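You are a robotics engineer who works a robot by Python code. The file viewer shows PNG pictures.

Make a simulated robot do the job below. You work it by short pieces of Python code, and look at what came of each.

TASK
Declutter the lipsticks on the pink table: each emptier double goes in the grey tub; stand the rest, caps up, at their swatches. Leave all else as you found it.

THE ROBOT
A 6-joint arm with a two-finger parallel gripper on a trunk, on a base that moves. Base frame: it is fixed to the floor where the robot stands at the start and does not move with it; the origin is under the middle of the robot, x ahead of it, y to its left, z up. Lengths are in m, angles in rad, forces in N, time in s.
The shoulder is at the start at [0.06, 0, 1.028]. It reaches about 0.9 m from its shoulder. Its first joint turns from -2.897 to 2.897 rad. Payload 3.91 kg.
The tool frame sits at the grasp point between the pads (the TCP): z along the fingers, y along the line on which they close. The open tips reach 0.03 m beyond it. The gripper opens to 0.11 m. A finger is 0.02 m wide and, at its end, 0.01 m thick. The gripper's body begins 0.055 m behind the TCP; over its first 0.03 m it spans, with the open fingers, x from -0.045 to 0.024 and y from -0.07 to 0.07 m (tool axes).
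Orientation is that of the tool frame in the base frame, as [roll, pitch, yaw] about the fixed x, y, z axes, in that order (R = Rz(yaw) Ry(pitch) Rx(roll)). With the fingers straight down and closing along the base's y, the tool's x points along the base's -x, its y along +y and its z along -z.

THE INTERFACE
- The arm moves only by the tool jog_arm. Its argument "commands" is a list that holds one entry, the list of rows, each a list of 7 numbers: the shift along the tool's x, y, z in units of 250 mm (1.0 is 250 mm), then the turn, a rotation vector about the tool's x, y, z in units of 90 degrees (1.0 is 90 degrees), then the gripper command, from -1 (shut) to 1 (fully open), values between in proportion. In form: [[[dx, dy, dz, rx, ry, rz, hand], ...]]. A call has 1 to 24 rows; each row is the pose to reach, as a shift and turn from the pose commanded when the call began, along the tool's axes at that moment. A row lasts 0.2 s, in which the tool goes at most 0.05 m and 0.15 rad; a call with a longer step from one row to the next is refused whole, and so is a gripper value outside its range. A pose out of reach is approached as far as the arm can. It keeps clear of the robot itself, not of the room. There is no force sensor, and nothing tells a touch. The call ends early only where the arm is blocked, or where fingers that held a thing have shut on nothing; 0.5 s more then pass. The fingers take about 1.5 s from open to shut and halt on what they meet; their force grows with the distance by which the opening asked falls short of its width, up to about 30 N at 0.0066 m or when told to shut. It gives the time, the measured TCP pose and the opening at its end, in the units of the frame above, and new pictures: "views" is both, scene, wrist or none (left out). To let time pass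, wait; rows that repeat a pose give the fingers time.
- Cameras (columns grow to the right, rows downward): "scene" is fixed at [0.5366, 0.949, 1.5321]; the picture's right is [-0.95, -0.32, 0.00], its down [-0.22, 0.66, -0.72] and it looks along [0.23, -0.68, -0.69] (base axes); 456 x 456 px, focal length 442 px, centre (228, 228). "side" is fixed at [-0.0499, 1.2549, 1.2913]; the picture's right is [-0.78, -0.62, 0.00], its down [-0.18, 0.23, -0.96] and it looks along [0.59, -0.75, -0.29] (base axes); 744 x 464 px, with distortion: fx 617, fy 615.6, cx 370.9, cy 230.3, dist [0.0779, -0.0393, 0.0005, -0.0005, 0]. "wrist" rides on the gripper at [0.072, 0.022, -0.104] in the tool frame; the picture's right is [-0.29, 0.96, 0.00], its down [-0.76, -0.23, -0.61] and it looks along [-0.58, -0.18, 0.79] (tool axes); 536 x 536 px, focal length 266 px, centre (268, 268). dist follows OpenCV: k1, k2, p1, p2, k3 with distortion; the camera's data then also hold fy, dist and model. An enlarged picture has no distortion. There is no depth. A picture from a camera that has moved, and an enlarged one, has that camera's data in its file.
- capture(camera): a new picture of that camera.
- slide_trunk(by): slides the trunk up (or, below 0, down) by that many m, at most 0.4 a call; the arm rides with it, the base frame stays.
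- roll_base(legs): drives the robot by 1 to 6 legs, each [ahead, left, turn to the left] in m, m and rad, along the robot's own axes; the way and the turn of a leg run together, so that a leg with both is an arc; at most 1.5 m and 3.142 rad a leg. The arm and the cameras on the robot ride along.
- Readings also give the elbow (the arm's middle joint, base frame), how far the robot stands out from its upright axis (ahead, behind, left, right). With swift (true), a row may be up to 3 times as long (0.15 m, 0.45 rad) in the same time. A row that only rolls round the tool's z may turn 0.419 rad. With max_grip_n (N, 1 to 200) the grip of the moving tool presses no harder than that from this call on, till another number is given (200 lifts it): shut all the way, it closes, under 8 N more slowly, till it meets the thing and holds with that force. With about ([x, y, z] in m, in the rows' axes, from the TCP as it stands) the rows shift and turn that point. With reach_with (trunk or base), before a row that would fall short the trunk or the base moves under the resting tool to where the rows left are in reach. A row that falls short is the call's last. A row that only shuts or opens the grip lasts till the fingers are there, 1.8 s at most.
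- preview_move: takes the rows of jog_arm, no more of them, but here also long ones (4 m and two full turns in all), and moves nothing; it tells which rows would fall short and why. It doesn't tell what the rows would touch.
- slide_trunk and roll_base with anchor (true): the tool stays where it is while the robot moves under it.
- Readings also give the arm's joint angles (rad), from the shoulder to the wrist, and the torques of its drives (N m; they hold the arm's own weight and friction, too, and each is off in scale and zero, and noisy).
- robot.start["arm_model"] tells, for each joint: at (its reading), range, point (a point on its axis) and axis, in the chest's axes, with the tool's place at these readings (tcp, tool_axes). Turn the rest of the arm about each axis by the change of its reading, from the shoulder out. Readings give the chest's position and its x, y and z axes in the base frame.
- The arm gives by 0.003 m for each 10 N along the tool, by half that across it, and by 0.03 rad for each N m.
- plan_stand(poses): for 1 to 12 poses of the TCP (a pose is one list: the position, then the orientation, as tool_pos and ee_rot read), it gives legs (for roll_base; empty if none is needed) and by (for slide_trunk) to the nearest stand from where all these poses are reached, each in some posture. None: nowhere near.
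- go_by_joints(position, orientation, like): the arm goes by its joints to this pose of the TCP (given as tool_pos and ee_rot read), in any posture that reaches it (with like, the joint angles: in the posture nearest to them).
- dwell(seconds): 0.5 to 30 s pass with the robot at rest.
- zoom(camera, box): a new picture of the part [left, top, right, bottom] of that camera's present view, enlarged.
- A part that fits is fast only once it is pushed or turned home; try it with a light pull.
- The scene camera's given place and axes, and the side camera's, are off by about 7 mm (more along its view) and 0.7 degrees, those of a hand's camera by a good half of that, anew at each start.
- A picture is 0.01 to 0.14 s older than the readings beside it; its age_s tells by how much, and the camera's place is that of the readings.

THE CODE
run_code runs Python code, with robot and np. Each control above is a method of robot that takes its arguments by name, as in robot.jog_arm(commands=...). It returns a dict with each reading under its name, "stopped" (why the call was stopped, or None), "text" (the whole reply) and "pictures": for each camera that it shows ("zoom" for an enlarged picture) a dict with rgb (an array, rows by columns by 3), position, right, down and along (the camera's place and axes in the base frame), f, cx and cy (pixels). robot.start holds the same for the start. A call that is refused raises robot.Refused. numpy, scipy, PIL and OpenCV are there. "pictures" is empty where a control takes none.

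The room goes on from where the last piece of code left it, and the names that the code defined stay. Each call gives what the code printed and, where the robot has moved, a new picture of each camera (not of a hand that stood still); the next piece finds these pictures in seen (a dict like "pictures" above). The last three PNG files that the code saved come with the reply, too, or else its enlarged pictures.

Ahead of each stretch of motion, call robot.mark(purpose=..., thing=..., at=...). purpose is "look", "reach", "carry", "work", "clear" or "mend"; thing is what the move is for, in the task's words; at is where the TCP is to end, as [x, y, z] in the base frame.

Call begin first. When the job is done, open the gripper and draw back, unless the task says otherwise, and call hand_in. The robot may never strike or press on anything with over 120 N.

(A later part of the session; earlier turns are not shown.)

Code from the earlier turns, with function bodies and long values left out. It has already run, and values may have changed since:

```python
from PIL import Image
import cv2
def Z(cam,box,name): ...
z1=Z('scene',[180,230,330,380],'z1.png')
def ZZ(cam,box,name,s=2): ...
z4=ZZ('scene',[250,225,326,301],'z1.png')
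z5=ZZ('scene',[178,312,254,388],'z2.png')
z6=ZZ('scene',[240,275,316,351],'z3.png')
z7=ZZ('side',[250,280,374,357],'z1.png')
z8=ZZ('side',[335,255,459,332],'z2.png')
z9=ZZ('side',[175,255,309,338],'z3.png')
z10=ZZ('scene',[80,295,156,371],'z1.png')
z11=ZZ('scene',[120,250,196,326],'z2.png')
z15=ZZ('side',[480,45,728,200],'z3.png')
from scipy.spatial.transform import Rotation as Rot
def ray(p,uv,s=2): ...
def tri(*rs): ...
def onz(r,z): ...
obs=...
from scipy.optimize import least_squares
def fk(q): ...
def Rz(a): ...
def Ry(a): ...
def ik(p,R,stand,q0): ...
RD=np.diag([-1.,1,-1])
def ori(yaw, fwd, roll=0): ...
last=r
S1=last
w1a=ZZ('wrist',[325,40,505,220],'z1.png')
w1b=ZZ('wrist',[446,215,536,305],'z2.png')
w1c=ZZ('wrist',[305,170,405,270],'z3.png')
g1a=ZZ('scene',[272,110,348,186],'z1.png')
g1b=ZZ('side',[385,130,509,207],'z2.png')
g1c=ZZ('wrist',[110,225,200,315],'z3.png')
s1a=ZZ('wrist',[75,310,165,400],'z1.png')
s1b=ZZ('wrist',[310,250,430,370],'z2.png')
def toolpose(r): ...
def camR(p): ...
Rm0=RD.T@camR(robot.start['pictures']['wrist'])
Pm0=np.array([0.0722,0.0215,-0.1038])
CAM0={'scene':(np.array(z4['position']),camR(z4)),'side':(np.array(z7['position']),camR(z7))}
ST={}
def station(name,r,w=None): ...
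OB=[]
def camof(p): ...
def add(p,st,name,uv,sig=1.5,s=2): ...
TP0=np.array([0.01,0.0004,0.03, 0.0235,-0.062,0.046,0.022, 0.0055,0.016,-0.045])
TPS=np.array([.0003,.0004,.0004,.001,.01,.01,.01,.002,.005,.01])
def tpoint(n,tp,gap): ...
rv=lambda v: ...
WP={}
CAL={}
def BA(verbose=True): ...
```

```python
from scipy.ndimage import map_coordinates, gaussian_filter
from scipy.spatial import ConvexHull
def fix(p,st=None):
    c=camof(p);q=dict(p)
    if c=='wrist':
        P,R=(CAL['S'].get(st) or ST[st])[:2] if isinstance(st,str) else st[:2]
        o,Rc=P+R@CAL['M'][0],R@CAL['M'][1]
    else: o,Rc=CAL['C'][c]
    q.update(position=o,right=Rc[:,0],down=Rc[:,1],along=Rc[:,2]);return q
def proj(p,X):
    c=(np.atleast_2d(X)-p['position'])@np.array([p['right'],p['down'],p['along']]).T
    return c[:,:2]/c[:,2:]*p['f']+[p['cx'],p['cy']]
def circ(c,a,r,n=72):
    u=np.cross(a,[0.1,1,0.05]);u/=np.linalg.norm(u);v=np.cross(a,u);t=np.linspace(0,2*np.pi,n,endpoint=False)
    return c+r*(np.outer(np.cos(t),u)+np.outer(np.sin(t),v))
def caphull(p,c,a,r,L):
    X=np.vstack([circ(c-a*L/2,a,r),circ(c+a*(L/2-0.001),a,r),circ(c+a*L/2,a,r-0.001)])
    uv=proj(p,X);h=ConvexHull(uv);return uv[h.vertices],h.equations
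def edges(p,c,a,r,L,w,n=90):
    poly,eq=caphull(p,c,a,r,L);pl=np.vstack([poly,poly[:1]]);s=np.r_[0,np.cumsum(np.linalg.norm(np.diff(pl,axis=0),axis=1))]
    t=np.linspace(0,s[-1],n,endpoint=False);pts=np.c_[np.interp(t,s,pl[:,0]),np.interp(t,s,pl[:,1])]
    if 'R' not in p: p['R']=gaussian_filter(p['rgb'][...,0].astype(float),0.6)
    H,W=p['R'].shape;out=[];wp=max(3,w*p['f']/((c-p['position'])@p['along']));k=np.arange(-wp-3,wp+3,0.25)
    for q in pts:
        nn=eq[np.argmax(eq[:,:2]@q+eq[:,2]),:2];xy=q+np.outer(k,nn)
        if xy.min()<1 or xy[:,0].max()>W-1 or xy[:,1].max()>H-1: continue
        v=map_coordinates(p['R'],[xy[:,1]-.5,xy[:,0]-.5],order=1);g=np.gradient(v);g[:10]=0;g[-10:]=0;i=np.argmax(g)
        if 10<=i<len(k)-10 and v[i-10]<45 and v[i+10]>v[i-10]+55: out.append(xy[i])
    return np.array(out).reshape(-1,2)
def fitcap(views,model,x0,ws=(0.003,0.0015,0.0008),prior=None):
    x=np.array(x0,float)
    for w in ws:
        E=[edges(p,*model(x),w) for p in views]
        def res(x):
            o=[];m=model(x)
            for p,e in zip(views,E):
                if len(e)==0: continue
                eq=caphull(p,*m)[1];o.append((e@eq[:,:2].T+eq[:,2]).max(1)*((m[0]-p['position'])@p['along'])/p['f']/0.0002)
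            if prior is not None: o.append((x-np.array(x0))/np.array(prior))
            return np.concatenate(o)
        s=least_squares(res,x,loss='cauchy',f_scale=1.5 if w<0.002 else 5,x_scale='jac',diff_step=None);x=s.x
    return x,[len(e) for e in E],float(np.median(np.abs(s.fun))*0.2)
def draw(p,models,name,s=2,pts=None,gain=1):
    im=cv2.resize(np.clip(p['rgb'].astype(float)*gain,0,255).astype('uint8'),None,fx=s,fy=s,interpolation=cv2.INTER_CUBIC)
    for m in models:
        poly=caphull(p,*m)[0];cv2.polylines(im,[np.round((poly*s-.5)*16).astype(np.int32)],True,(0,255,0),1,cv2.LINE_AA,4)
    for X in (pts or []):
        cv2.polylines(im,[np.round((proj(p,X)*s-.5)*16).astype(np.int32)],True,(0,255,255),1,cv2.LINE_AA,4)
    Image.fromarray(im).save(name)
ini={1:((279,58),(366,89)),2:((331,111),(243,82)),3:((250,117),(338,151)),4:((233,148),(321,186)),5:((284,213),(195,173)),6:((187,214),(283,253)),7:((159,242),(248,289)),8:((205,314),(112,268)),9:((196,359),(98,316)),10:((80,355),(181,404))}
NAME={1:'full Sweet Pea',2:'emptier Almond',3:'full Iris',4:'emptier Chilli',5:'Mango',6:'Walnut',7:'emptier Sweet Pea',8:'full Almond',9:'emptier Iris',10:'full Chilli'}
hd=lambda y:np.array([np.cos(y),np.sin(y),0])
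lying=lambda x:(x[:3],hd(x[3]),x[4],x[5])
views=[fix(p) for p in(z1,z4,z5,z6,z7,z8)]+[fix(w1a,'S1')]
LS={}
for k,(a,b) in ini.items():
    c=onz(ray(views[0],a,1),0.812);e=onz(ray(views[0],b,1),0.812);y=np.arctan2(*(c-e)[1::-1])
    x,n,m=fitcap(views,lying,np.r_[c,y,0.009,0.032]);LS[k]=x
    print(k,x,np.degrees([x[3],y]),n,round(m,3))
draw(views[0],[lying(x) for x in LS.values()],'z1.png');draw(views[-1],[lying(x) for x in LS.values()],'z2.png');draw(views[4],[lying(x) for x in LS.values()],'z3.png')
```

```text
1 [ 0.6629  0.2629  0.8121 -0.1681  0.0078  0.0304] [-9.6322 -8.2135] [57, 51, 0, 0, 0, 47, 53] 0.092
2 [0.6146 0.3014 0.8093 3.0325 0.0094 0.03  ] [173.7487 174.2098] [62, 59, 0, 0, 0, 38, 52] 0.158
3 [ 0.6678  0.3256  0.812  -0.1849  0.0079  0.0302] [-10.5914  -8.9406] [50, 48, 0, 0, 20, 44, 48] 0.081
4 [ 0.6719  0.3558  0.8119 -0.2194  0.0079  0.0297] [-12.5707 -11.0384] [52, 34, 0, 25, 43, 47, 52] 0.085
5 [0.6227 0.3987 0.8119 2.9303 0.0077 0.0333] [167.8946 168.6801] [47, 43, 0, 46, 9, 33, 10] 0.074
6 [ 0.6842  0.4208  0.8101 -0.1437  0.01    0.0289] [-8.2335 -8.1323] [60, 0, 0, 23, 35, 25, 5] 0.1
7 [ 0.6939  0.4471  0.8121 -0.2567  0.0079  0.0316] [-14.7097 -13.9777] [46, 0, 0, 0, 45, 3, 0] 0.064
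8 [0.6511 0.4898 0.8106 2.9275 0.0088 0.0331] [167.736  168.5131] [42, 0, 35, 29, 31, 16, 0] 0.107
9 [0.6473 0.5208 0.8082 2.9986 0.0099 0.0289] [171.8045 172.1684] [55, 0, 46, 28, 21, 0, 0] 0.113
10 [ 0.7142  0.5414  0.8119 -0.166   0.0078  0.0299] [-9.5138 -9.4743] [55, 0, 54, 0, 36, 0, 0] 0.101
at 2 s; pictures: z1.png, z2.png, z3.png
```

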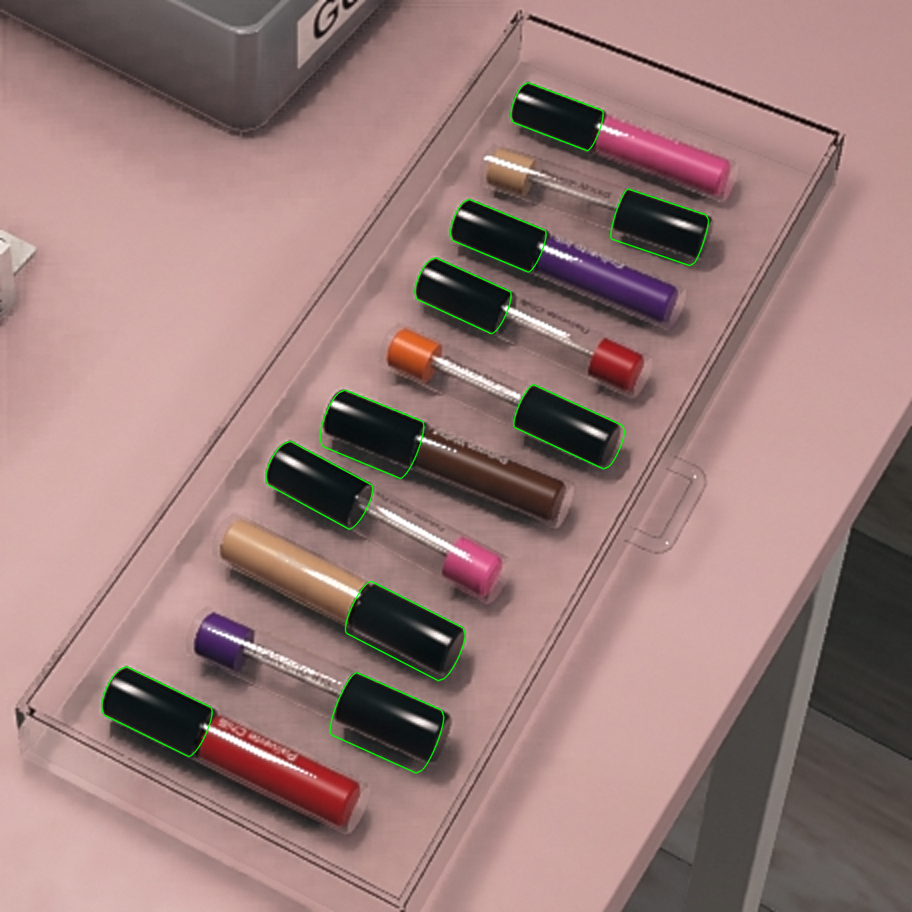

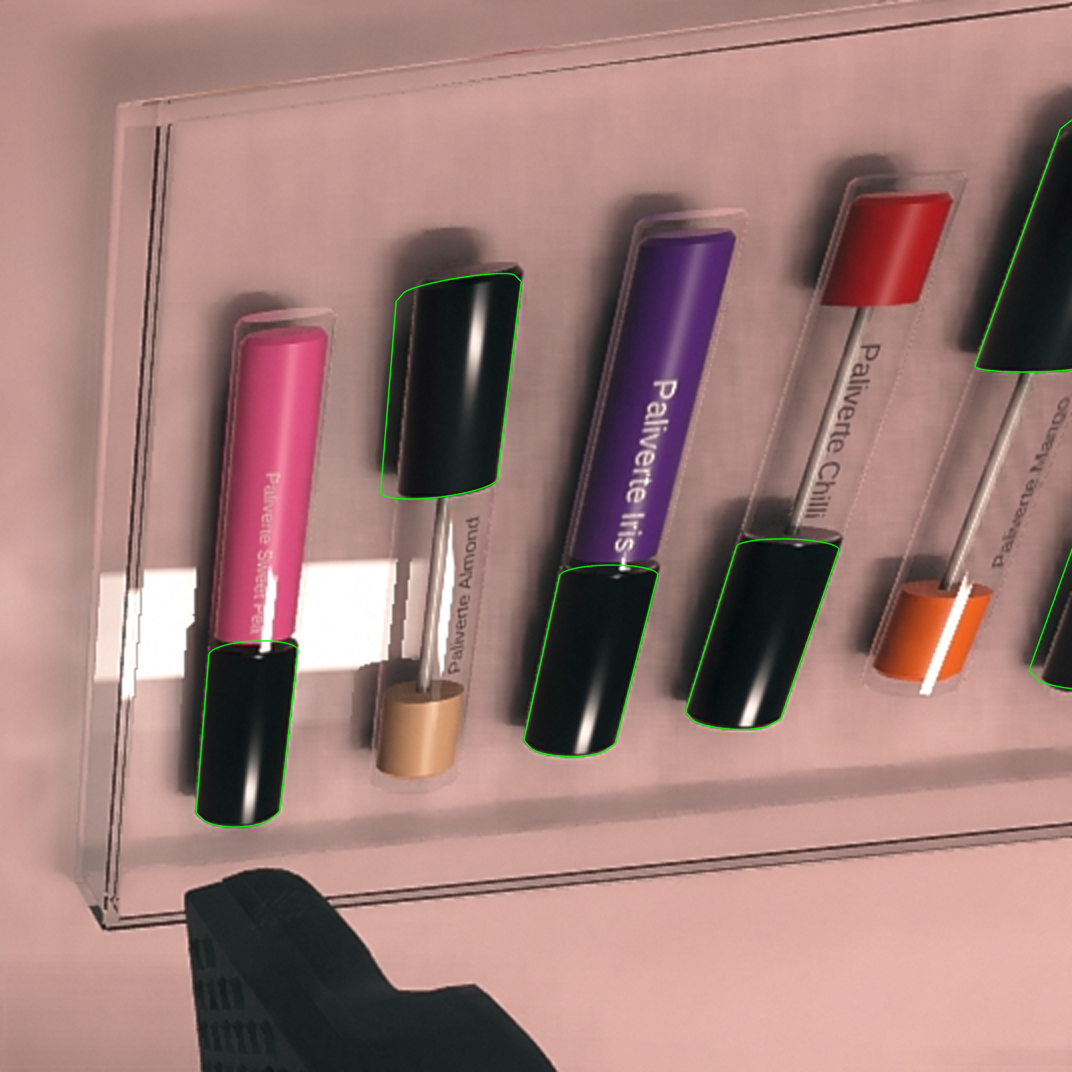

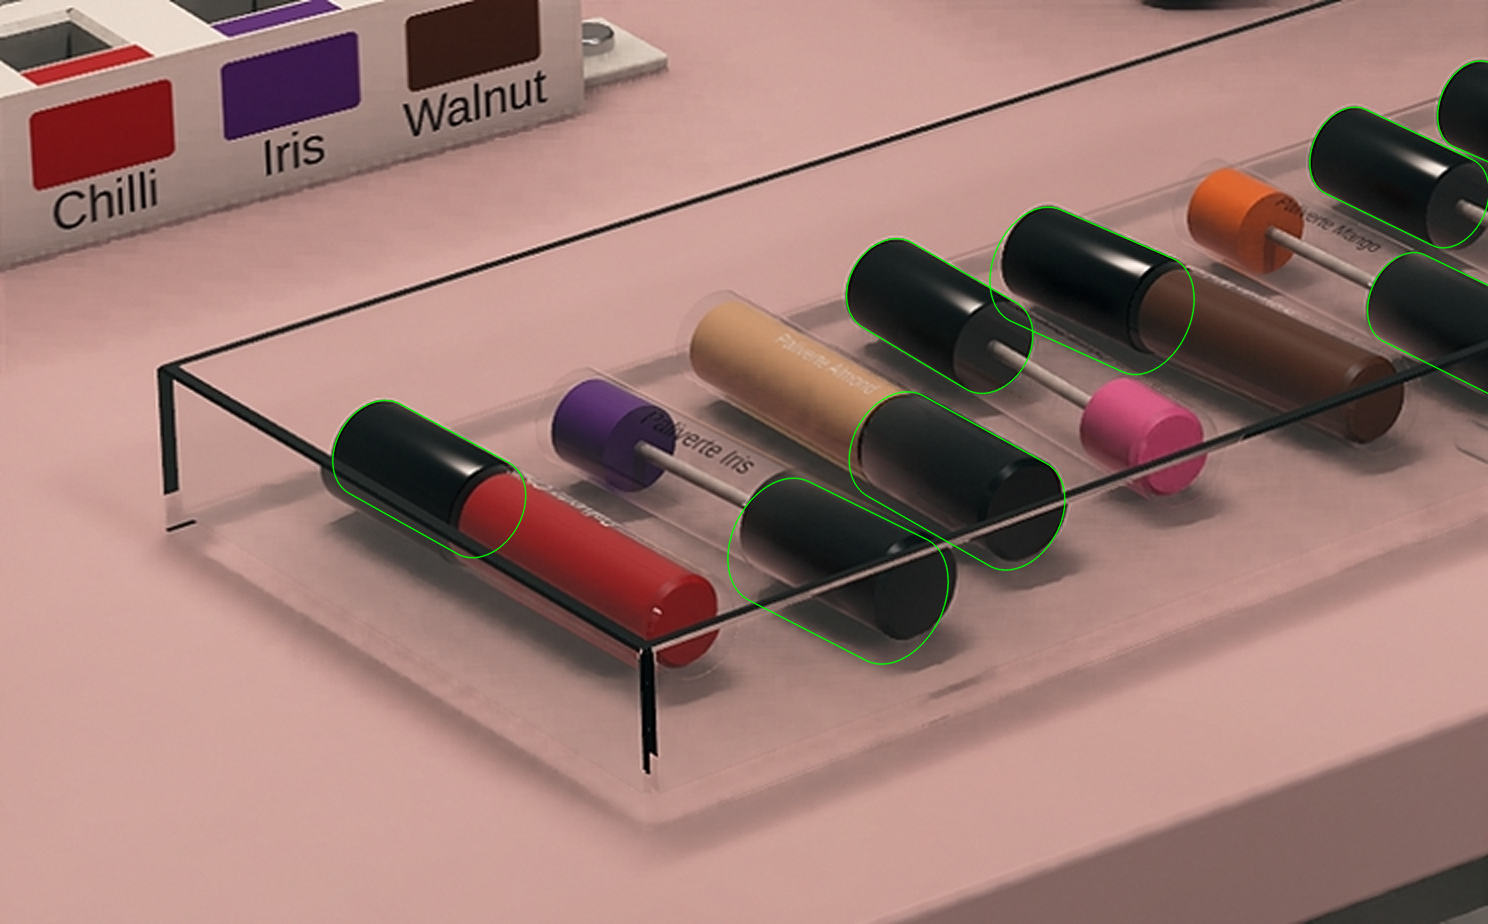

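```python
RC,LC,ZL=0.0078,0.030,0.812
ends={1:(z4,(585,412)),3:(z4,(481,660)),4:(z4,(414,795)),6:(z6,(381,448)),7:(z6,(253,598)),10:(z5,(714,605)),2:(z4,(205,411)),5:(z6,(134,175)),9:(z5,(506,298)),8:(z5,(481,80))}
for k,(a,b) in ini.items():
    c=onz(ray(views[0],a,1),ZL);e=onz(ray(fix(ends[k][0]),ends[k][1]),ZL)
    mod=lambda x:(np.r_[x,ZL],hd(np.arctan2(x[1]-e[1],x[0]-e[0])),RC,LC)
    x,n,m=fitcap(views,mod,c[:2],ws=(0.0015,0.0008));y=np.arctan2(x[1]-e[1],x[0]-e[0]);LS[k]=np.r_[x,ZL,y,RC,LC]
    print(k,LS[k][:3],round(np.degrees(y),2),n,round(m,3),'dist to end',np.linalg.norm(x-e[:2]).round(4))
print('len',np.linalg.norm(onz(ray(fix(z5),(728,613)),ZL)-LS[10][:3])+LC/2,np.linalg.norm(onz(ray(fix(z6),(392,455)),ZL)-LS[6][:3])+LC/2)
draw(views[0],[lying(x) for x in LS.values()],'z1.png')
for k in LS:
    mid=LS[k][:3]-hd(LS[k][3])*0.025
    print(k,mid,[round(abs(np.cross(mid-LS[j][:3],hd(LS[j][3]))[2]),4) for j in(k-1,k+1) if j in LS])
holes={'Almond':(z10,[(212,515),(314,583),(413,482),(311,416)]),'Sweet Pea':(z10,[(379,346),(480,411),(574,317),(472,253)]),'Mango':(z10,[(538,186),(638,247),(726,156),(625,98)]),
'Chilli':(z11,[(209,575),(308,633),(392,546),(293,490)]),'Iris':(z11,[(354,429),(451,486),(531,403),(432,349)]),'Walnut':(z11,[(488,292),(585,346),(662,266),(566,215)])}
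for k,(p,c) in holes.items():
    X=np.array([onz(ray(fix(p),uv),0.8302) for uv in c]);print(k,X.mean(0),np.linalg.norm(X-np.roll(X,1,0),axis=1))
X=np.array([onz(ray(fix(z10),uv),0.8282) for uv in [(229,518),(315,435),(404,488)]]);print(X)
X=np.array([onz(ray(fix(w1b,'S1'),uv),0.8282) for uv in [(420,643),(577,636),(648,513)]]);print(X)
```

```text
1 [0.6631 0.2628 0.812 ] -9.51 [57, 52, 0, 0, 0, 47, 54] 0.089 dist to end 0.0653
2 [0.6145 0.3019 0.812 ] 172.94 [63, 57, 0, 0, 0, 32, 57] 0.164 dist to end 0.0502
3 [0.6679 0.3255 0.812 ] -9.91 [51, 48, 0, 0, 20, 43, 51] 0.093 dist to end 0.0655
4 [0.6718 0.3558 0.812 ] -12.0 [51, 34, 0, 25, 41, 47, 52] 0.087 dist to end 0.0658
5 [0.6242 0.3984 0.812 ] 167.22 [53, 47, 0, 53, 10, 24, 12] 0.089 dist to end 0.0502
6 [0.6842 0.4196 0.812 ] -7.56 [51, 0, 0, 24, 44, 28, 6] 0.102 dist to end 0.0658
7 [0.6948 0.4467 0.812 ] -14.16 [48, 0, 0, 0, 45, 0, 0] 0.076 dist to end 0.0659
8 [0.6496 0.4898 0.812 ] 167.83 [43, 0, 26, 32, 30, 16, 0] 0.143 dist to end 0.0653
9 [0.6465 0.5206 0.812 ] 171.14 [54, 0, 53, 31, 12, 0, 0] 0.093 dist to end 0.0502
10 [0.7141 0.5414 0.812 ] -9.61 [56, 0, 56, 0, 36, 0, 0] 0.144 dist to end 0.0657
len 0.08317231900674626 0.08296179121629002
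1 [0.6384 0.267  0.812 ] [np.float64(0.0317)]
2 [0.6393 0.2988 0.812 ] [np.float64(0.0315), np.float64(0.0313)]
3 [0.6433 0.3298 0.812 ] [np.float64(0.0313), np.float64(0.0314)]
4 [0.6474 0.361  0.812 ] [np.float64(0.0314), np.float64(0.0313)]
5 [0.6486 0.3929 0.812 ] [np.float64(0.0314), np.float64(0.0312)]
6 [0.6594 0.4229 0.812 ] [np.float64(0.0317), np.float64(0.0317)]
7 [0.6706 0.4528 0.812 ] [np.float64(0.0311), np.float64(0.0318)]
8 [0.6741 0.4845 0.812 ] [np.float64(0.0316), np.float64(0.0314)]
9 [0.6712 0.5167 0.812 ] [np.float64(0.0309), np.float64(0.0315)]
10 [0.6895 0.5456 0.812 ] [np.float64(0.0313)]
Almond [0.889  0.5901 0.8302] [0.0209 0.0213 0.021  0.0214]
Sweet Pea [0.8802 0.5553 0.8302] [0.0207 0.0214 0.0207 0.0217]
Mango [0.8715 0.5204 0.8302] [0.0206 0.0213 0.0209 0.0213]
Chilli [0.8625 0.4856 0.8302] [0.0209 0.0213 0.021  0.0213]
Iris [0.8536 0.4507 0.8302] [0.0206 0.0214 0.021  0.0216]
Walnut [0.8449 0.4159 0.8302] [0.021  0.0215 0.0213 0.0212]
[[0.9003 0.5962 0.8282]
 [0.8954 0.579  0.8282]
 [0.8778 0.5829 0.8282]]
[[0.852  0.405  0.8282]
 [0.8562 0.4228 0.8282]
 [0.8388 0.4269 0.8282]]
at 2 s; pictures: z1.png
```

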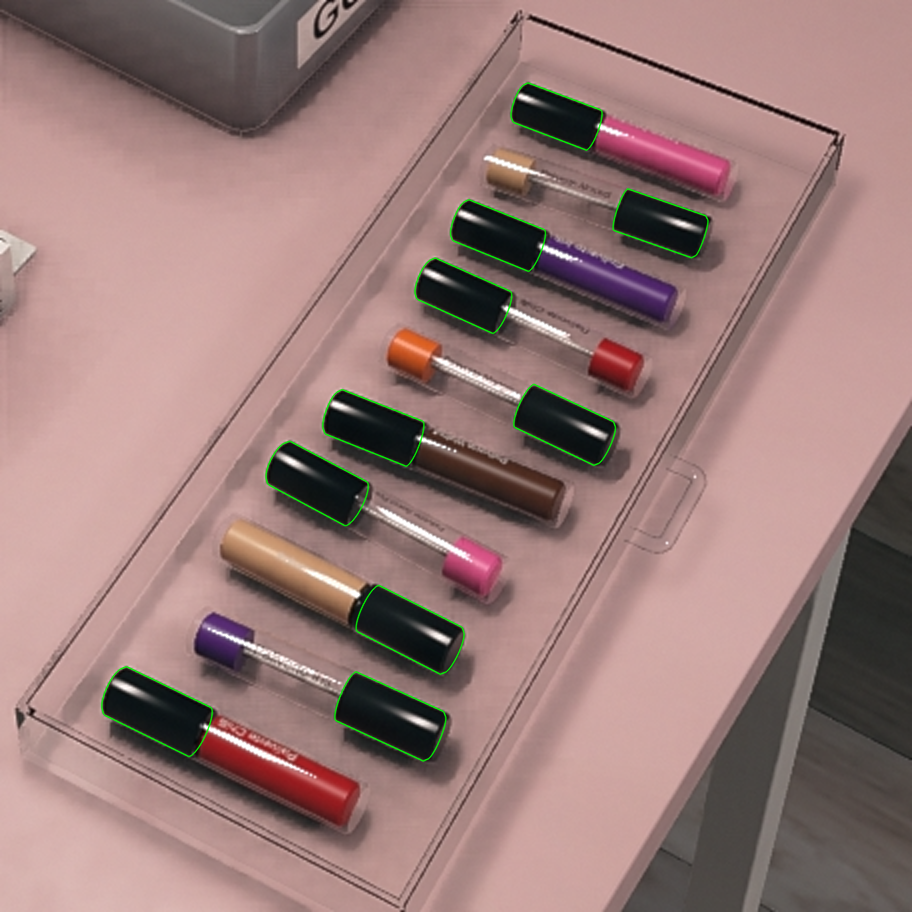

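```python
CMD={'P':np.array([0.6187,0.1553,1.0174]),'R':RD.copy(),'g':1.0}
G=lambda gap:float(np.clip(gap/0.055-1,-1,1))
def lerp(a,b,t):
    return (a[0]+(b[0]-a[0])*t,a[1]@rv(Rot.from_matrix(a[1].T@b[1]).as_rotvec()*t),a[2]+(b[2]-a[2])*t)
def W(P,R=None,g=None,v=0.045,b=0.4): return dict(P=np.array(P,float),R=R,g=g,v=v,b=b)
def plan(wps,start=None,wmax=0.14,acc=0.016):
    cur=start or (CMD['P'],CMD['R'],CMD['g']);N=[cur]
    for w in wps: N.append((w['P'],N[-1][1] if w['R'] is None else w['R'],N[-1][2] if w['g'] is None else w['g']))
    L=[max(np.linalg.norm(b[0]-a[0]),0.3*Rot.from_matrix(a[1].T@b[1]).magnitude(),1e-6) for a,b in zip(N,N[1:])]
    br=[0]+[wps[i]['b']*min(L[i],L[i+1]) for i in range(len(L)-1)]+[0];D=[];V=[]
    for i in range(len(L)):
        t0,t1=br[i]/L[i],1-br[i+1]/L[i]
        for t in np.linspace(t0,t1,60,endpoint=False): D.append(lerp(N[i],N[i+1],t));V.append(wps[i]['v'])
        if br[i+1]>0:
            a=lerp(N[i],N[i+1],t1);c=lerp(N[i+1],N[i+2],br[i+1]/L[i+1])
            for t in np.linspace(0,1,20,endpoint=False): D.append(lerp(lerp(a,N[i+1],t),lerp(N[i+1],c,t),t));V.append((1-t)*wps[i]['v']+t*wps[i+1]['v'])
    D.append(N[-1]);V=np.array(V)
    dp=np.array([np.linalg.norm(b[0]-a[0]) for a,b in zip(D,D[1:])]);da=np.array([Rot.from_matrix(a[1].T@b[1]).magnitude() for a,b in zip(D,D[1:])])
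    ds=np.maximum(np.maximum(dp,da*0.045/wmax),1e-9);v=np.r_[0,np.minimum(V[:-1],V[1:]),0]
    for i in range(len(ds)): v[i+1]=min(v[i+1],np.sqrt(v[i]**2+2*acc*ds[i]))
    for i in range(len(ds)-1,-1,-1): v[i]=min(v[i],np.sqrt(v[i+1]**2+2*acc*ds[i]))
    T=np.r_[0,np.cumsum(ds/((v[:-1]+v[1:])/2))];n=int(np.ceil(T[-1]));out=[]
    for t in np.linspace(0,T[-1],n+1)[1:]:
        u=np.interp(t,T,np.arange(len(T)));i=min(int(u),len(D)-2);out.append(lerp(D[i],D[i+1],u-i))
    return out
def torows(ps):
    return [[*map(float,CMD['R'].T@(p-CMD['P'])/0.25),*map(float,Rot.from_matrix(CMD['R'].T@R).as_rotvec()/(np.pi/2)),float(np.clip(g,-1,1))] for p,R,g in ps]
LOG=[]
def run(ps,**kw):
    global last
    for i in range(0,len(ps),24):
        c=ps[i:i+24];r=robot.jog_arm(commands=[torows(c)],**kw);last=r
        CMD.update(P=c[-1][0].copy(),R=c[-1][1].copy(),g=c[-1][2]);P,R=toolpose(r)
        e=P-CMD['P'];er=Rot.from_matrix(R@CMD['R'].T).as_rotvec();LOG.append(np.r_[CMD['P'],e,er])
        print(len(c),'rows t',r['t'],'pos',P,'err mm',(e*1000).round(1),'rot',er.round(3),'gap',r['finger_gap'],'q',r['joint angles'],'stop',r['stopped'])
        if r['stopped'] or np.linalg.norm(e)>0.004: print(r['text']);raise RuntimeError('move fell short')
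    return r
def go(*wps,**kw): return run(plan(list(wps)),**kw)
def mark(p,t,at): robot.mark(purpose=p,thing=t,at=[round(float(x),4) for x in at])
up=lambda z:np.array([0,0,z])
def axyaw(k): return (LS[k][3]+np.pi/2)%np.pi-np.pi/2
def topgrasp(k):
    m=LS[k][:3]-hd(LS[k][3])*0.025
    return np.r_[m[:2],LS[k][2]+0.0245],ori(axyaw(k),0)
P,R=topgrasp(2)
ps=plan([W(P+up(0.075),R,G(0.0215)),W(P+up(0.035),v=0.025)])
print(robot.preview_move(commands=[torows(ps)])['text'])
mark('reach','emptier Almond lipstick',P)
run(ps)
```

```text
every row is in reach
8 rows t 4.6 pos [0.6397 0.3011 0.8704] err mm [ 0.4  2.3 -1.1] rot [-0.001  0.    -0.002] gap 0.0217 q [0.0, 0.63, 0.0, 1.749, 0.002, 0.763, 0.124] stop None
at 5 s; pictures: scene, wrist, side
```

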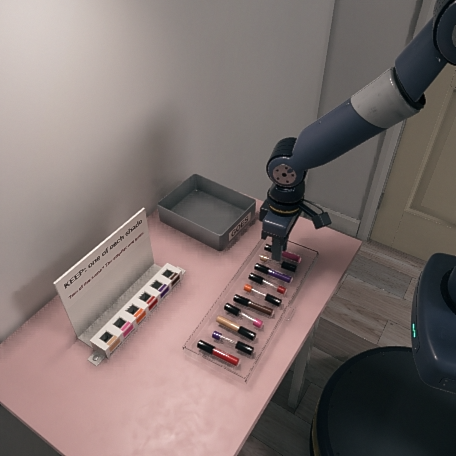

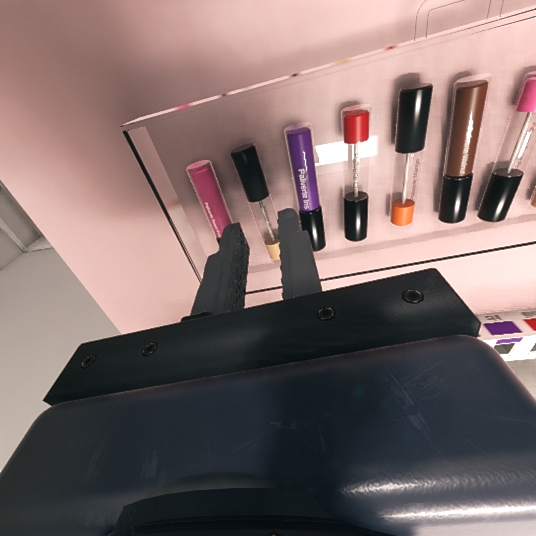

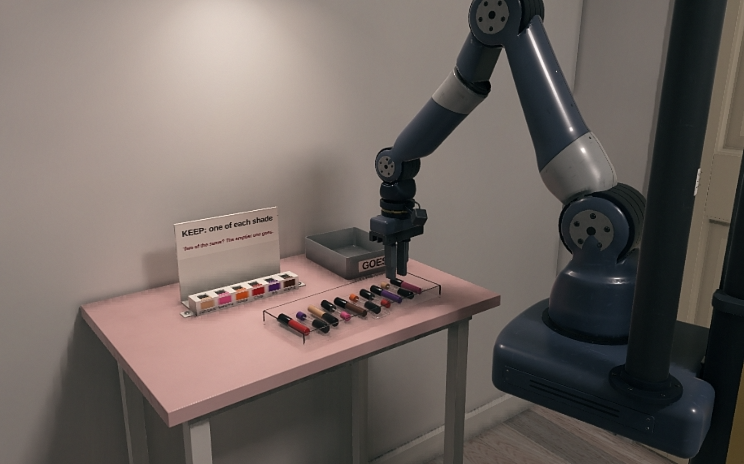

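```python
S2=last
w2a=ZZ('wrist',[170,110,390,330],'z1.png');station('S2',S2,w2a);print(ST['S2'][0],CMD['P'])
w2b=ZZ('wrist',[446,290,536,380],'z2.png')
g2a=ZZ('scene',[245,200,321,276],'z2.png')
g2b=ZZ('side',[335,225,459,302],'z3.png')
def pads(st):
    P,R,gap=st[:3]
    return [P+np.array([[.01,s*(gap/2+.0006),.03],[-.01,s*(gap/2+.0006),.03],[-.01,s*(gap/2+.0006),-.02],[.01,s*(gap/2+.0006),-.02]])@R.T for s in(1,-1)]
ms=[lying(x) for x in LS.values()]
draw(fix(w2a,'S2'),ms,'z1.png',pts=pads(ST['S2']));draw(fix(g2a),ms,'z2.png',pts=pads(ST['S2']),gain=1.4);draw(fix(g2b),ms,'z3.png',pts=pads(ST['S2']),gain=1.6)
```

```text
z1.png {'f': 648.6, 'cx': 238.8, 'cy': 384.9} (536, 536, 3)
[0.6391 0.3    0.8715] [0.6393 0.2988 0.8715]
z2.png {'f': 1585.5, 'cx': -1060.1, 'cy': -131.0} (536, 536, 3)
z2.png {'f': 2649.1, 'cx': -102.0, 'cy': 168.0} (456, 456, 3)
z3.png {'f': 3694.5, 'cx': 216.0, 'cy': 32.0} (462, 744, 3)
at 5 s; pictures: z1.png, z2.png, z3.png
```

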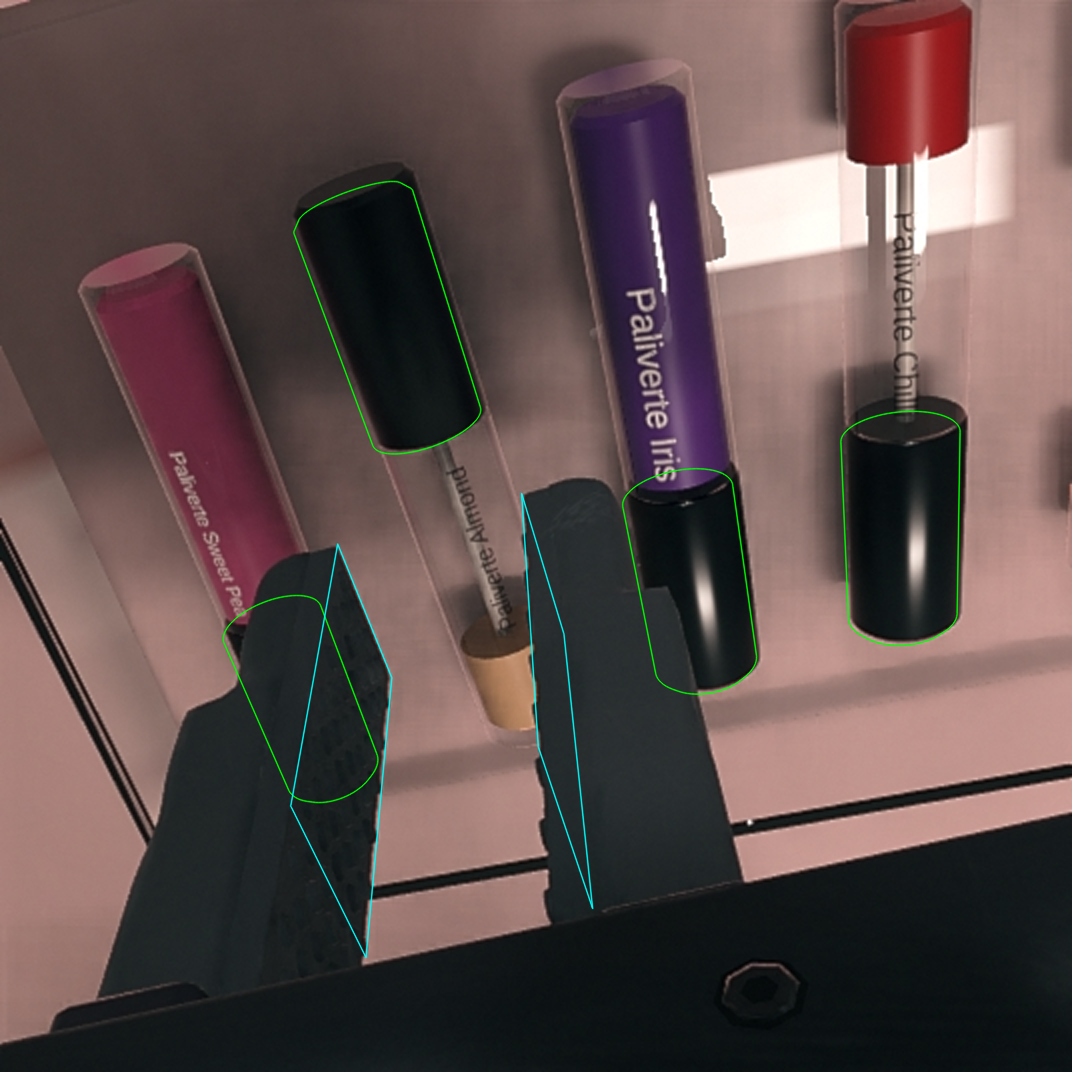

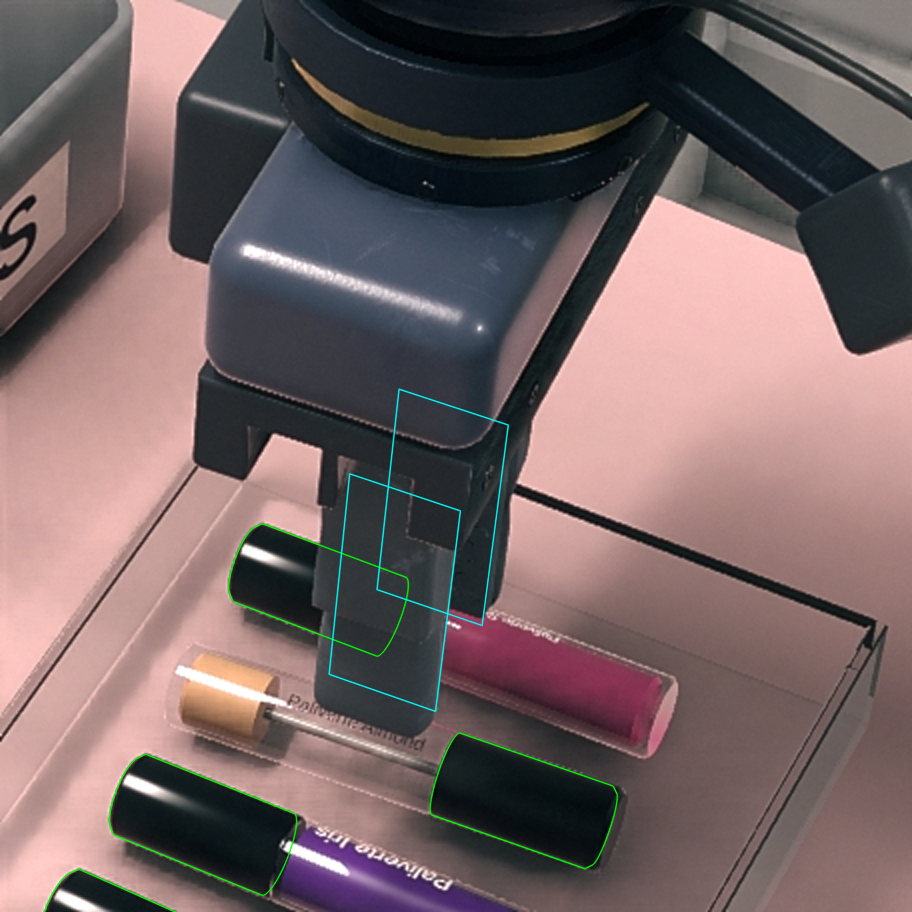

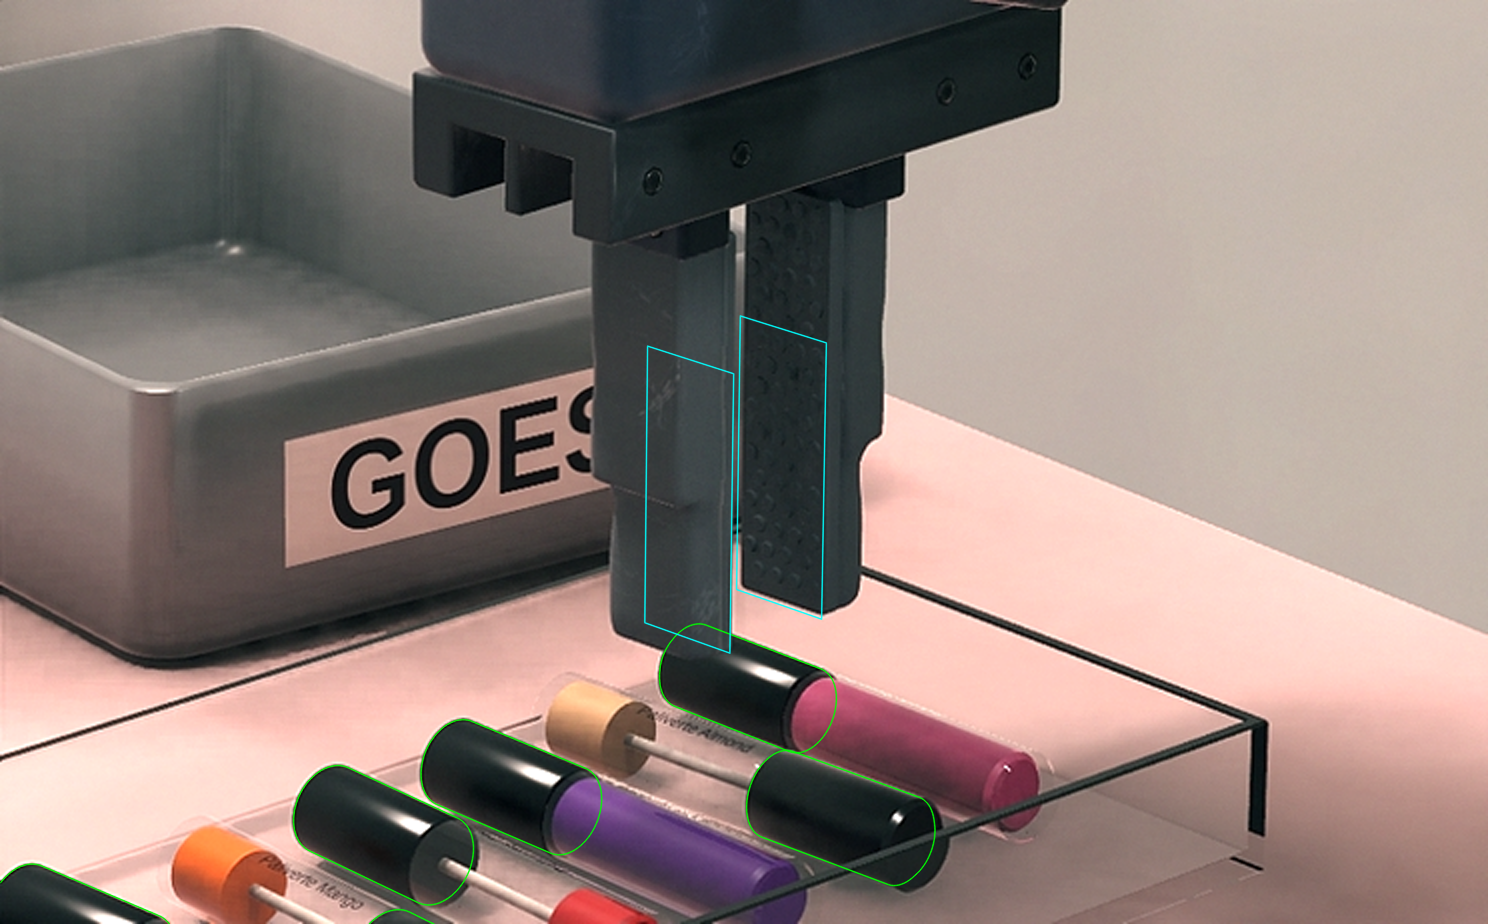

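```python
def station(name,r,w=None):
    P,R=toolpose(r);R2=camR(w)@Rm0.T;P2=np.array(w['position'])-R2@Pm0
    print('read-cmd',(P-CMD['P'])*1000,'cam-cmd',(P2-CMD['P'])*1000,Rot.from_matrix(R2@CMD['R'].T).as_rotvec())
    ST[name]=((P+P2+CMD['P'])/3,Rot.from_matrix([R,R2]).mean(weights=[1,3]).as_matrix(),r['finger_gap']);return ST[name]
station('S2',S2,w2a)
for n,b in [('T:s0',(1028,66)),('T:s1',(947,91)),('T:s2',(742,154)),('T:s3',(653,181)),('T:pad--',(741,587)),('T:pad-+',(825,615))]: add(g2b,'S2',n,b,1.5)
add(w2a,'S2','T:pad++',(523,493),2);add(w2a,'S2','T:pad-+',(338,544),2);add(w2a,'S2','T:pad--',(391,677),2)
Image.fromarray(w2b['rgb']).resize((1072,1072),Image.BICUBIC).save('z1.png')
w2c=ZZ('wrist',[330,60,536,266],'z2.png')
w2d=ZZ('wrist',[90,80,180,170],'z3.png')
```

```text
read-cmd [ 0.4194  2.3102 -1.1   ] cam-cmd [-0.6895  0.1717  1.0246] [ 0.0013 -0.0009 -0.0039]
z2.png {'f': 692.7, 'cx': -161.3, 'cy': 541.2} (536, 536, 3)
z3.png {'f': 1585.5, 'cx': 1060.1, 'cy': 1119.6} (536, 536, 3)
at 5 s; pictures: z1.png, z2.png, z3.png
```

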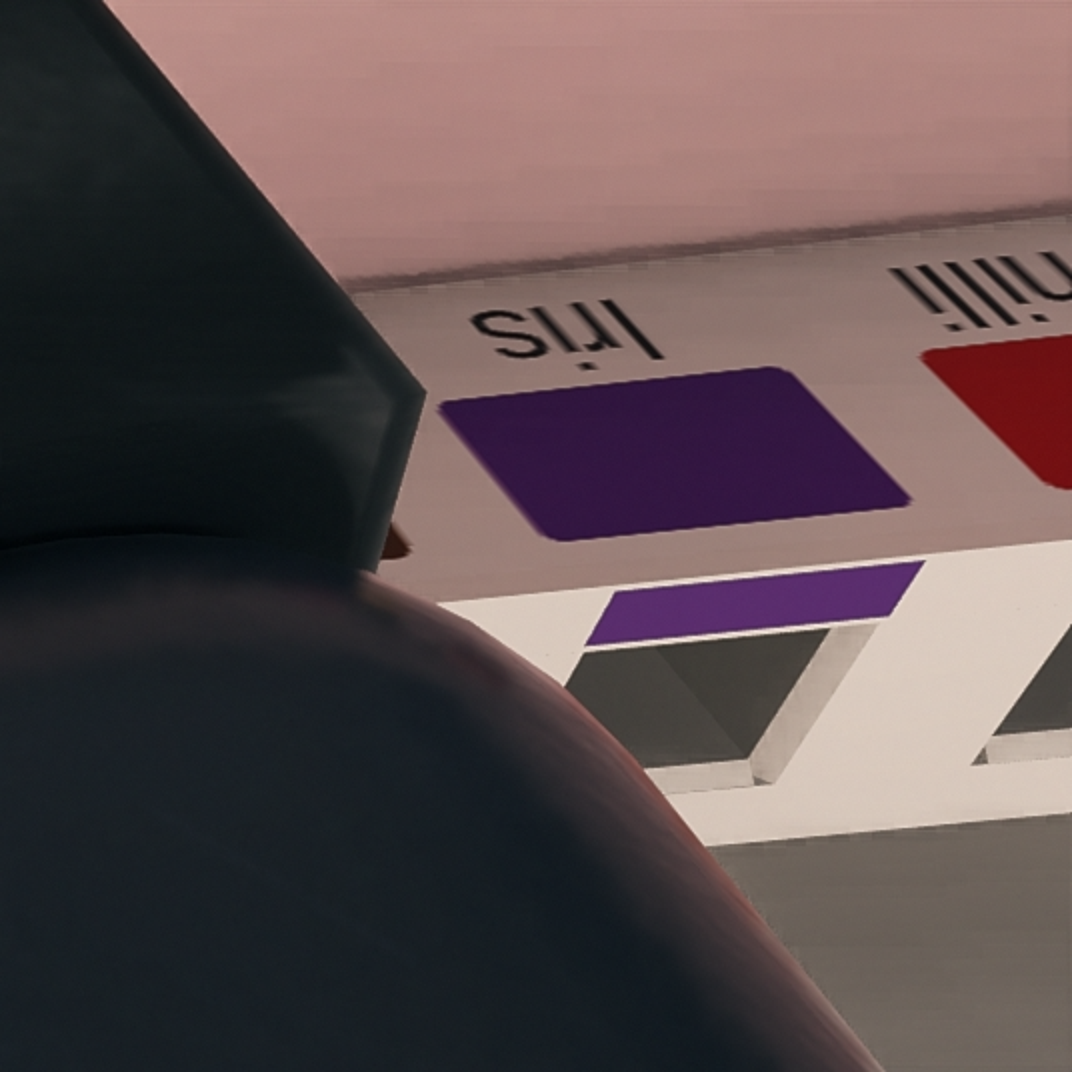

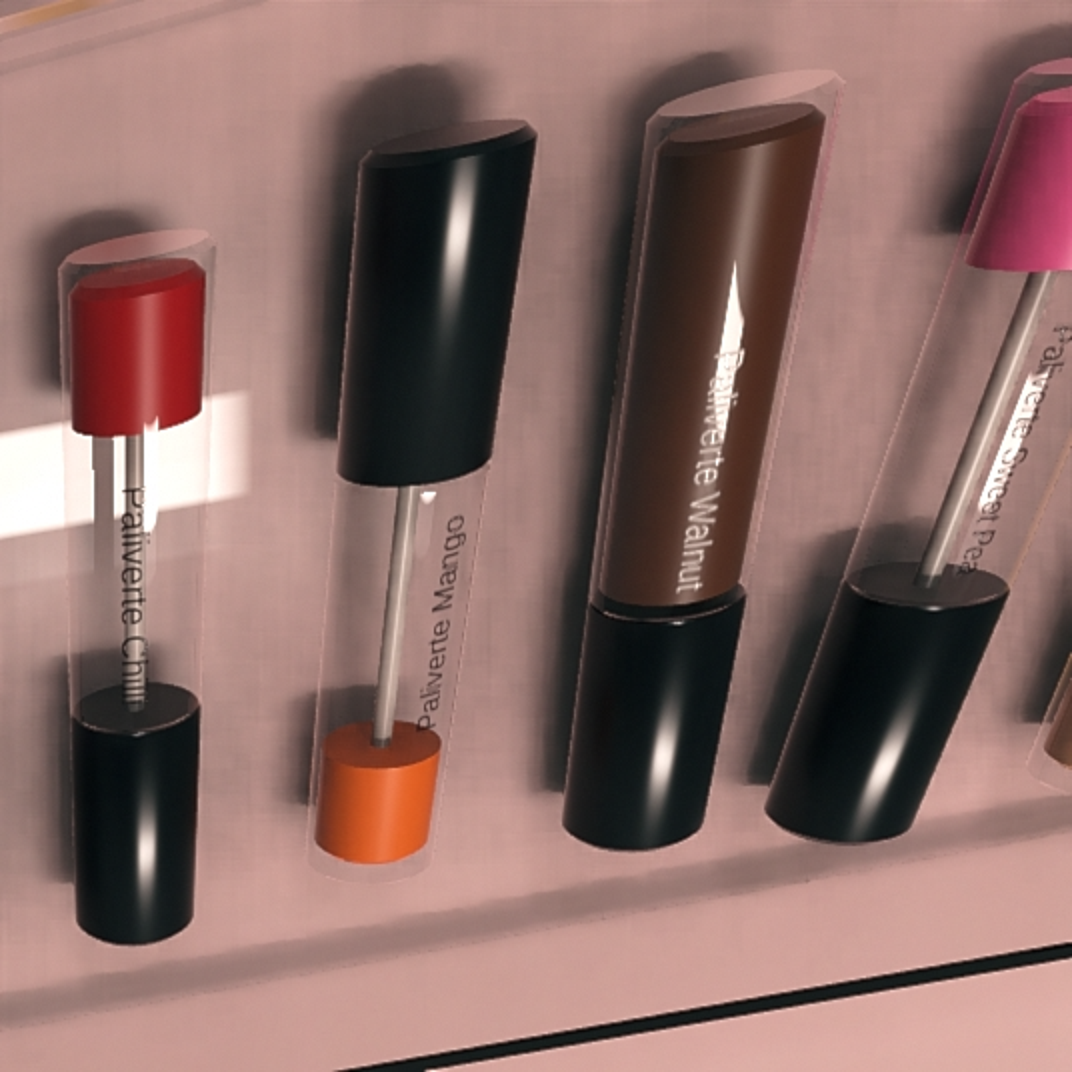

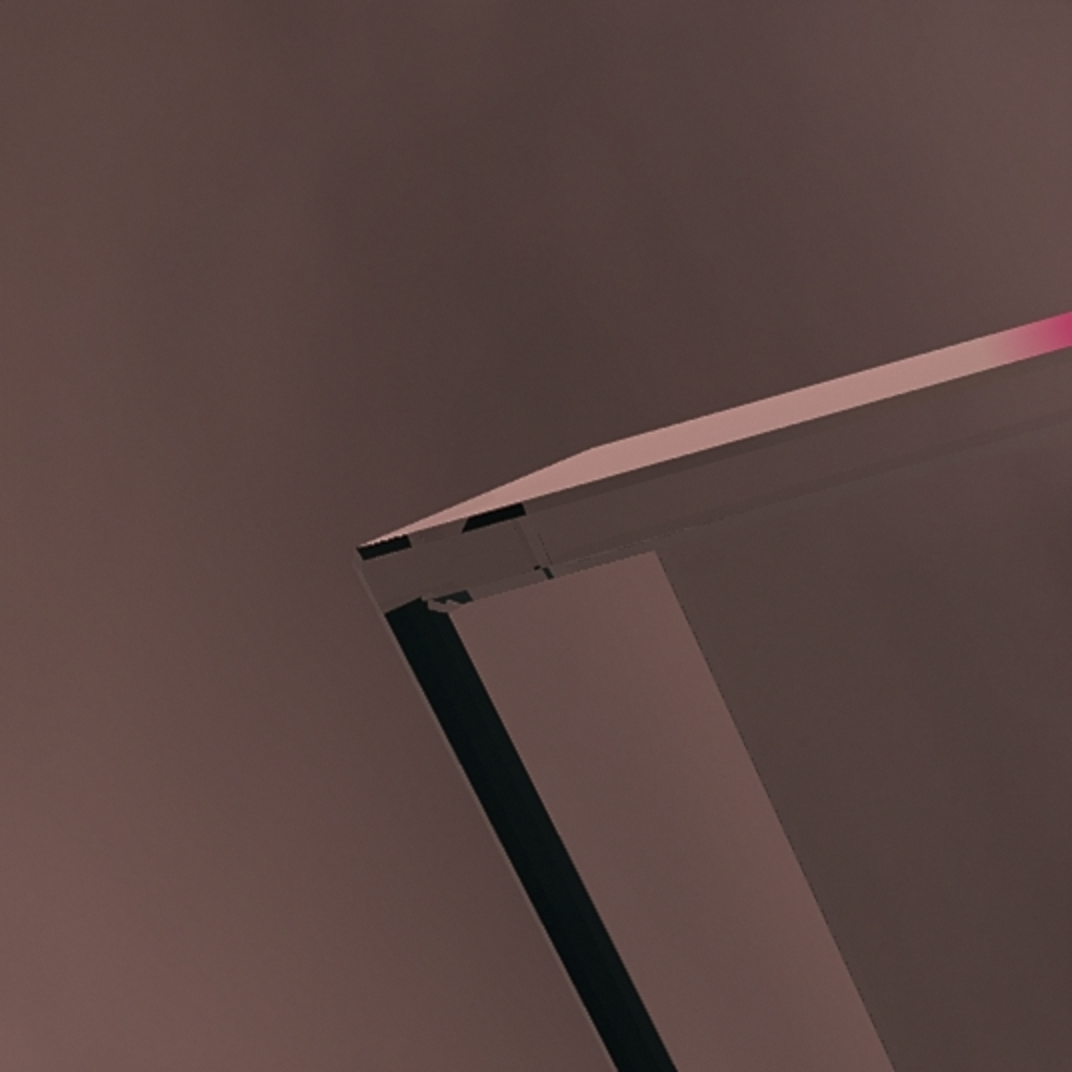

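```python
for n,b in [('iFR',(615,592)),('iFL',(925,560)),('iBL',(889,615)),('iBR',(584,645))]: add(w2b,'S2',n,b,2)
add(w2d,'S2','trayFR',(347,548),8)
add(w2c,'S2','wand5',(380,743),2);add(z6,'S0','wand5',(134,175),2.5);add(z8,'S0','wand5',(251,531),2);add(w1a,'S1','wand5',(947,589),2)
add(w2c,'S2','wand4',(137,709),2);add(z4,'S0','wand4',(159,675),2.5);add(z8,'S0','wand4',(443,505),2);add(w1a,'S1','wand4',(793,535),2)
add(w2c,'S2','wand7',(928,583),2);add(z5,'S0','wand7',(733,15),3);add(z7,'S0','wand7',(992,347),2)
BA()
LC=0.0315
def refit(views,ks):
    for k in ks:
        e=onz(ray(fix(ends[k][0]),ends[k][1]),ZL)
        mod=lambda x:(np.r_[x,ZL],hd(np.arctan2(x[1]-e[1],x[0]-e[0])),RC,LC)
        x,n,m=fitcap(views,mod,LS[k][:2],ws=(0.0015,0.0008));y=np.arctan2(x[1]-e[1],x[0]-e[0]);old=LS[k];LS[k]=np.r_[x,ZL,y,RC,LC]
        print(k,LS[k][:3],round(np.degrees(y),2),n,round(m,3),((LS[k]-old)[:3]*1000).round(1))
ZL=float(np.mean([WP[n][2] for n in('wand4','wand5','wand7')]));print(ZL)
views=[fix(p) for p in(z1,z4,z5,z6,z7,z8)]+[fix(w1a,'S1'),fix(w2a,'S2'),fix(w2c,'S2')]
refit(views,LS)
print(topgrasp(2)[0],CAL['S']['S2'][0],CMD['P'])
for k in('tubFL','tubFR','tubBL','tubBR','signL'): print(k,*tri(*[ray(fix(p),uv) for p,uv in obs[k]]))
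```

```text
rms 0.4601112239541509
scene [-0.0015 -0.0077 -0.0025  0.0032 -0.0031 -0.0019] 
side [-0.0052  0.0095  0.0067 -0.0011  0.0014 -0.    ] 
mount [ 0.0029  0.004  -0.0068  0.0005  0.0028 -0.0016] [0.0004 0.0002 0.0005 0.0026 0.0015 0.001 ] 
tp [ 0.0099  0.0007  0.0301  0.0233 -0.0642  0.046   0.0252  0.0055  0.0164 -0.0487]
S0 [ 0.0001  0.      0.0002  0.     -0.     -0.    ]
S1 [-0.0002  0.     -0.0002  0.     -0.0001  0.0006]
S2 [ 0.0001 -0.      0.0001  0.0002  0.0001 -0.0005]
big ('wrist', 'S1', 'T:pad+-') [-0.2629 -3.4621]
iBL [0.846  0.4644 0.8296] [0.0008 0.0007 0.0009]
iBR [0.8407 0.4433 0.8295] [0.0008 0.0007 0.0009]
iFL [0.8394 0.4661 0.8296] [0.0008 0.0007 0.0009]
iFR [0.8342 0.4449 0.8295] [0.0008 0.0007 0.0009]
labBL [0.7601 0.2745 0.8151] [0.0008 0.0009 0.0009]
labBR [0.735  0.1876 0.8152] [0.0006 0.0005 0.0008]
labTL [0.7602 0.2744 0.8394] [0.0008 0.0009 0.0009]
labTR [0.7351 0.1877 0.8397] [0.0006 0.0005 0.0008]
rackBL [0.9136 0.6076 0.8296] [0.001  0.001  0.0009]
rackBR [0.8587 0.3901 0.8295] [0.0008 0.0007 0.0009]
rackFL [0.8767 0.617  0.8296] [0.001  0.001  0.0009]
rackFLb [0.8771 0.6169 0.7996] [0.001  0.0011 0.001 ]
rackFR [0.8221 0.3994 0.8293] [0.0007 0.0006 0.0008]
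rackFRb [0.8219 0.4002 0.7991] [0.0008 0.0007 0.0009]
trayBL [0.7501 0.5633 0.8274] [0.0012 0.0013 0.0014]
trayBR [0.6871 0.2296 0.8272] [0.0007 0.0006 0.001 ]
trayFL [0.6234 0.5874 0.8275] [0.001  0.0012 0.0013]
trayFR [0.5598 0.2537 0.8278] [0.0005 0.0005 0.0009]
wBL [0.8371 0.4297 0.8296] [0.0008 0.0007 0.0009]
wBR [0.8319 0.4085 0.8296] [0.0007 0.0006 0.0009]
wFL [0.8306 0.4313 0.8296] [0.0007 0.0007 0.0009]
wFR [0.8254 0.41   0.8295] [0.0007 0.0006 0.0008]
wand4 [0.6556 0.36   0.8119] [0.0006 0.0005 0.0007]
wand5 [0.6735 0.3883 0.8115] [0.0006 0.0005 0.0007]
wand7 [0.6789 0.4517 0.8116] [0.0006 0.0006 0.0007]
0.8116581755435096
1 [0.6626 0.2633 0.8117] -9.69 [57, 51, 0, 0, 0, 47, 53, 17, 0] 0.113 [-0.5  0.4 -0.3]
2 [0.6139 0.3023 0.8117] 173.16 [64, 55, 0, 0, 0, 38, 57, 22, 0] 0.088 [-0.5  0.4 -0.3]
3 [0.6673 0.3261 0.8117] -10.08 [50, 45, 0, 0, 19, 42, 45, 38, 0] 0.089 [-0.6  0.6 -0.3]
4 [0.6713 0.3565 0.8117] -12.15 [47, 30, 0, 20, 40, 46, 45, 49, 42] 0.089 [-0.5  0.6 -0.3]
5 [0.6237 0.3993 0.8117] 167.21 [51, 47, 0, 50, 11, 30, 10, 0, 44] 0.086 [-0.5  0.9 -0.3]
6 [0.6837 0.4204 0.8117] -7.67 [47, 0, 0, 22, 43, 30, 5, 0, 43] 0.086 [-0.5  0.7 -0.3]
7 [0.6944 0.4474 0.8117] -14.33 [47, 0, 0, 0, 45, 2, 0, 0, 43] 0.087 [-0.4  0.8 -0.3]
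8 [0.6505 0.4905 0.8117] 167.83 [42, 0, 32, 31, 31, 19, 0, 0, 0] 0.131 [ 0.8  0.7 -0.3]
9 [0.646  0.5216 0.8117] 171.14 [53, 0, 48, 26, 20, 0, 0, 0, 0] 0.06 [-0.5  1.  -0.3]
10 [0.7138 0.5424 0.8117] -9.66 [53, 0, 50, 0, 34, 0, 0, 0, 0] 0.078 [-0.3  1.  -0.3]
[0.6387 0.2993 0.8362] [0.6392 0.2996 0.8715] [0.6393 0.2988 0.8715]
tubFL [0.7716 0.298  0.8535] [0.0003, 0.0003]
tubFR [0.73   0.1629 0.8551] [0.0003, 0.0003]
tubBL [0.9487 0.2461 0.8531] [0.0006, 0.0006]
tubBR [0.9062 0.1117 0.855 ] [0.0002, 0.0002]
signL [0.9556 0.5959 0.9644] [0.0003, 0.0003]
at 5 s; pictures: none, as the robot has not moved
```

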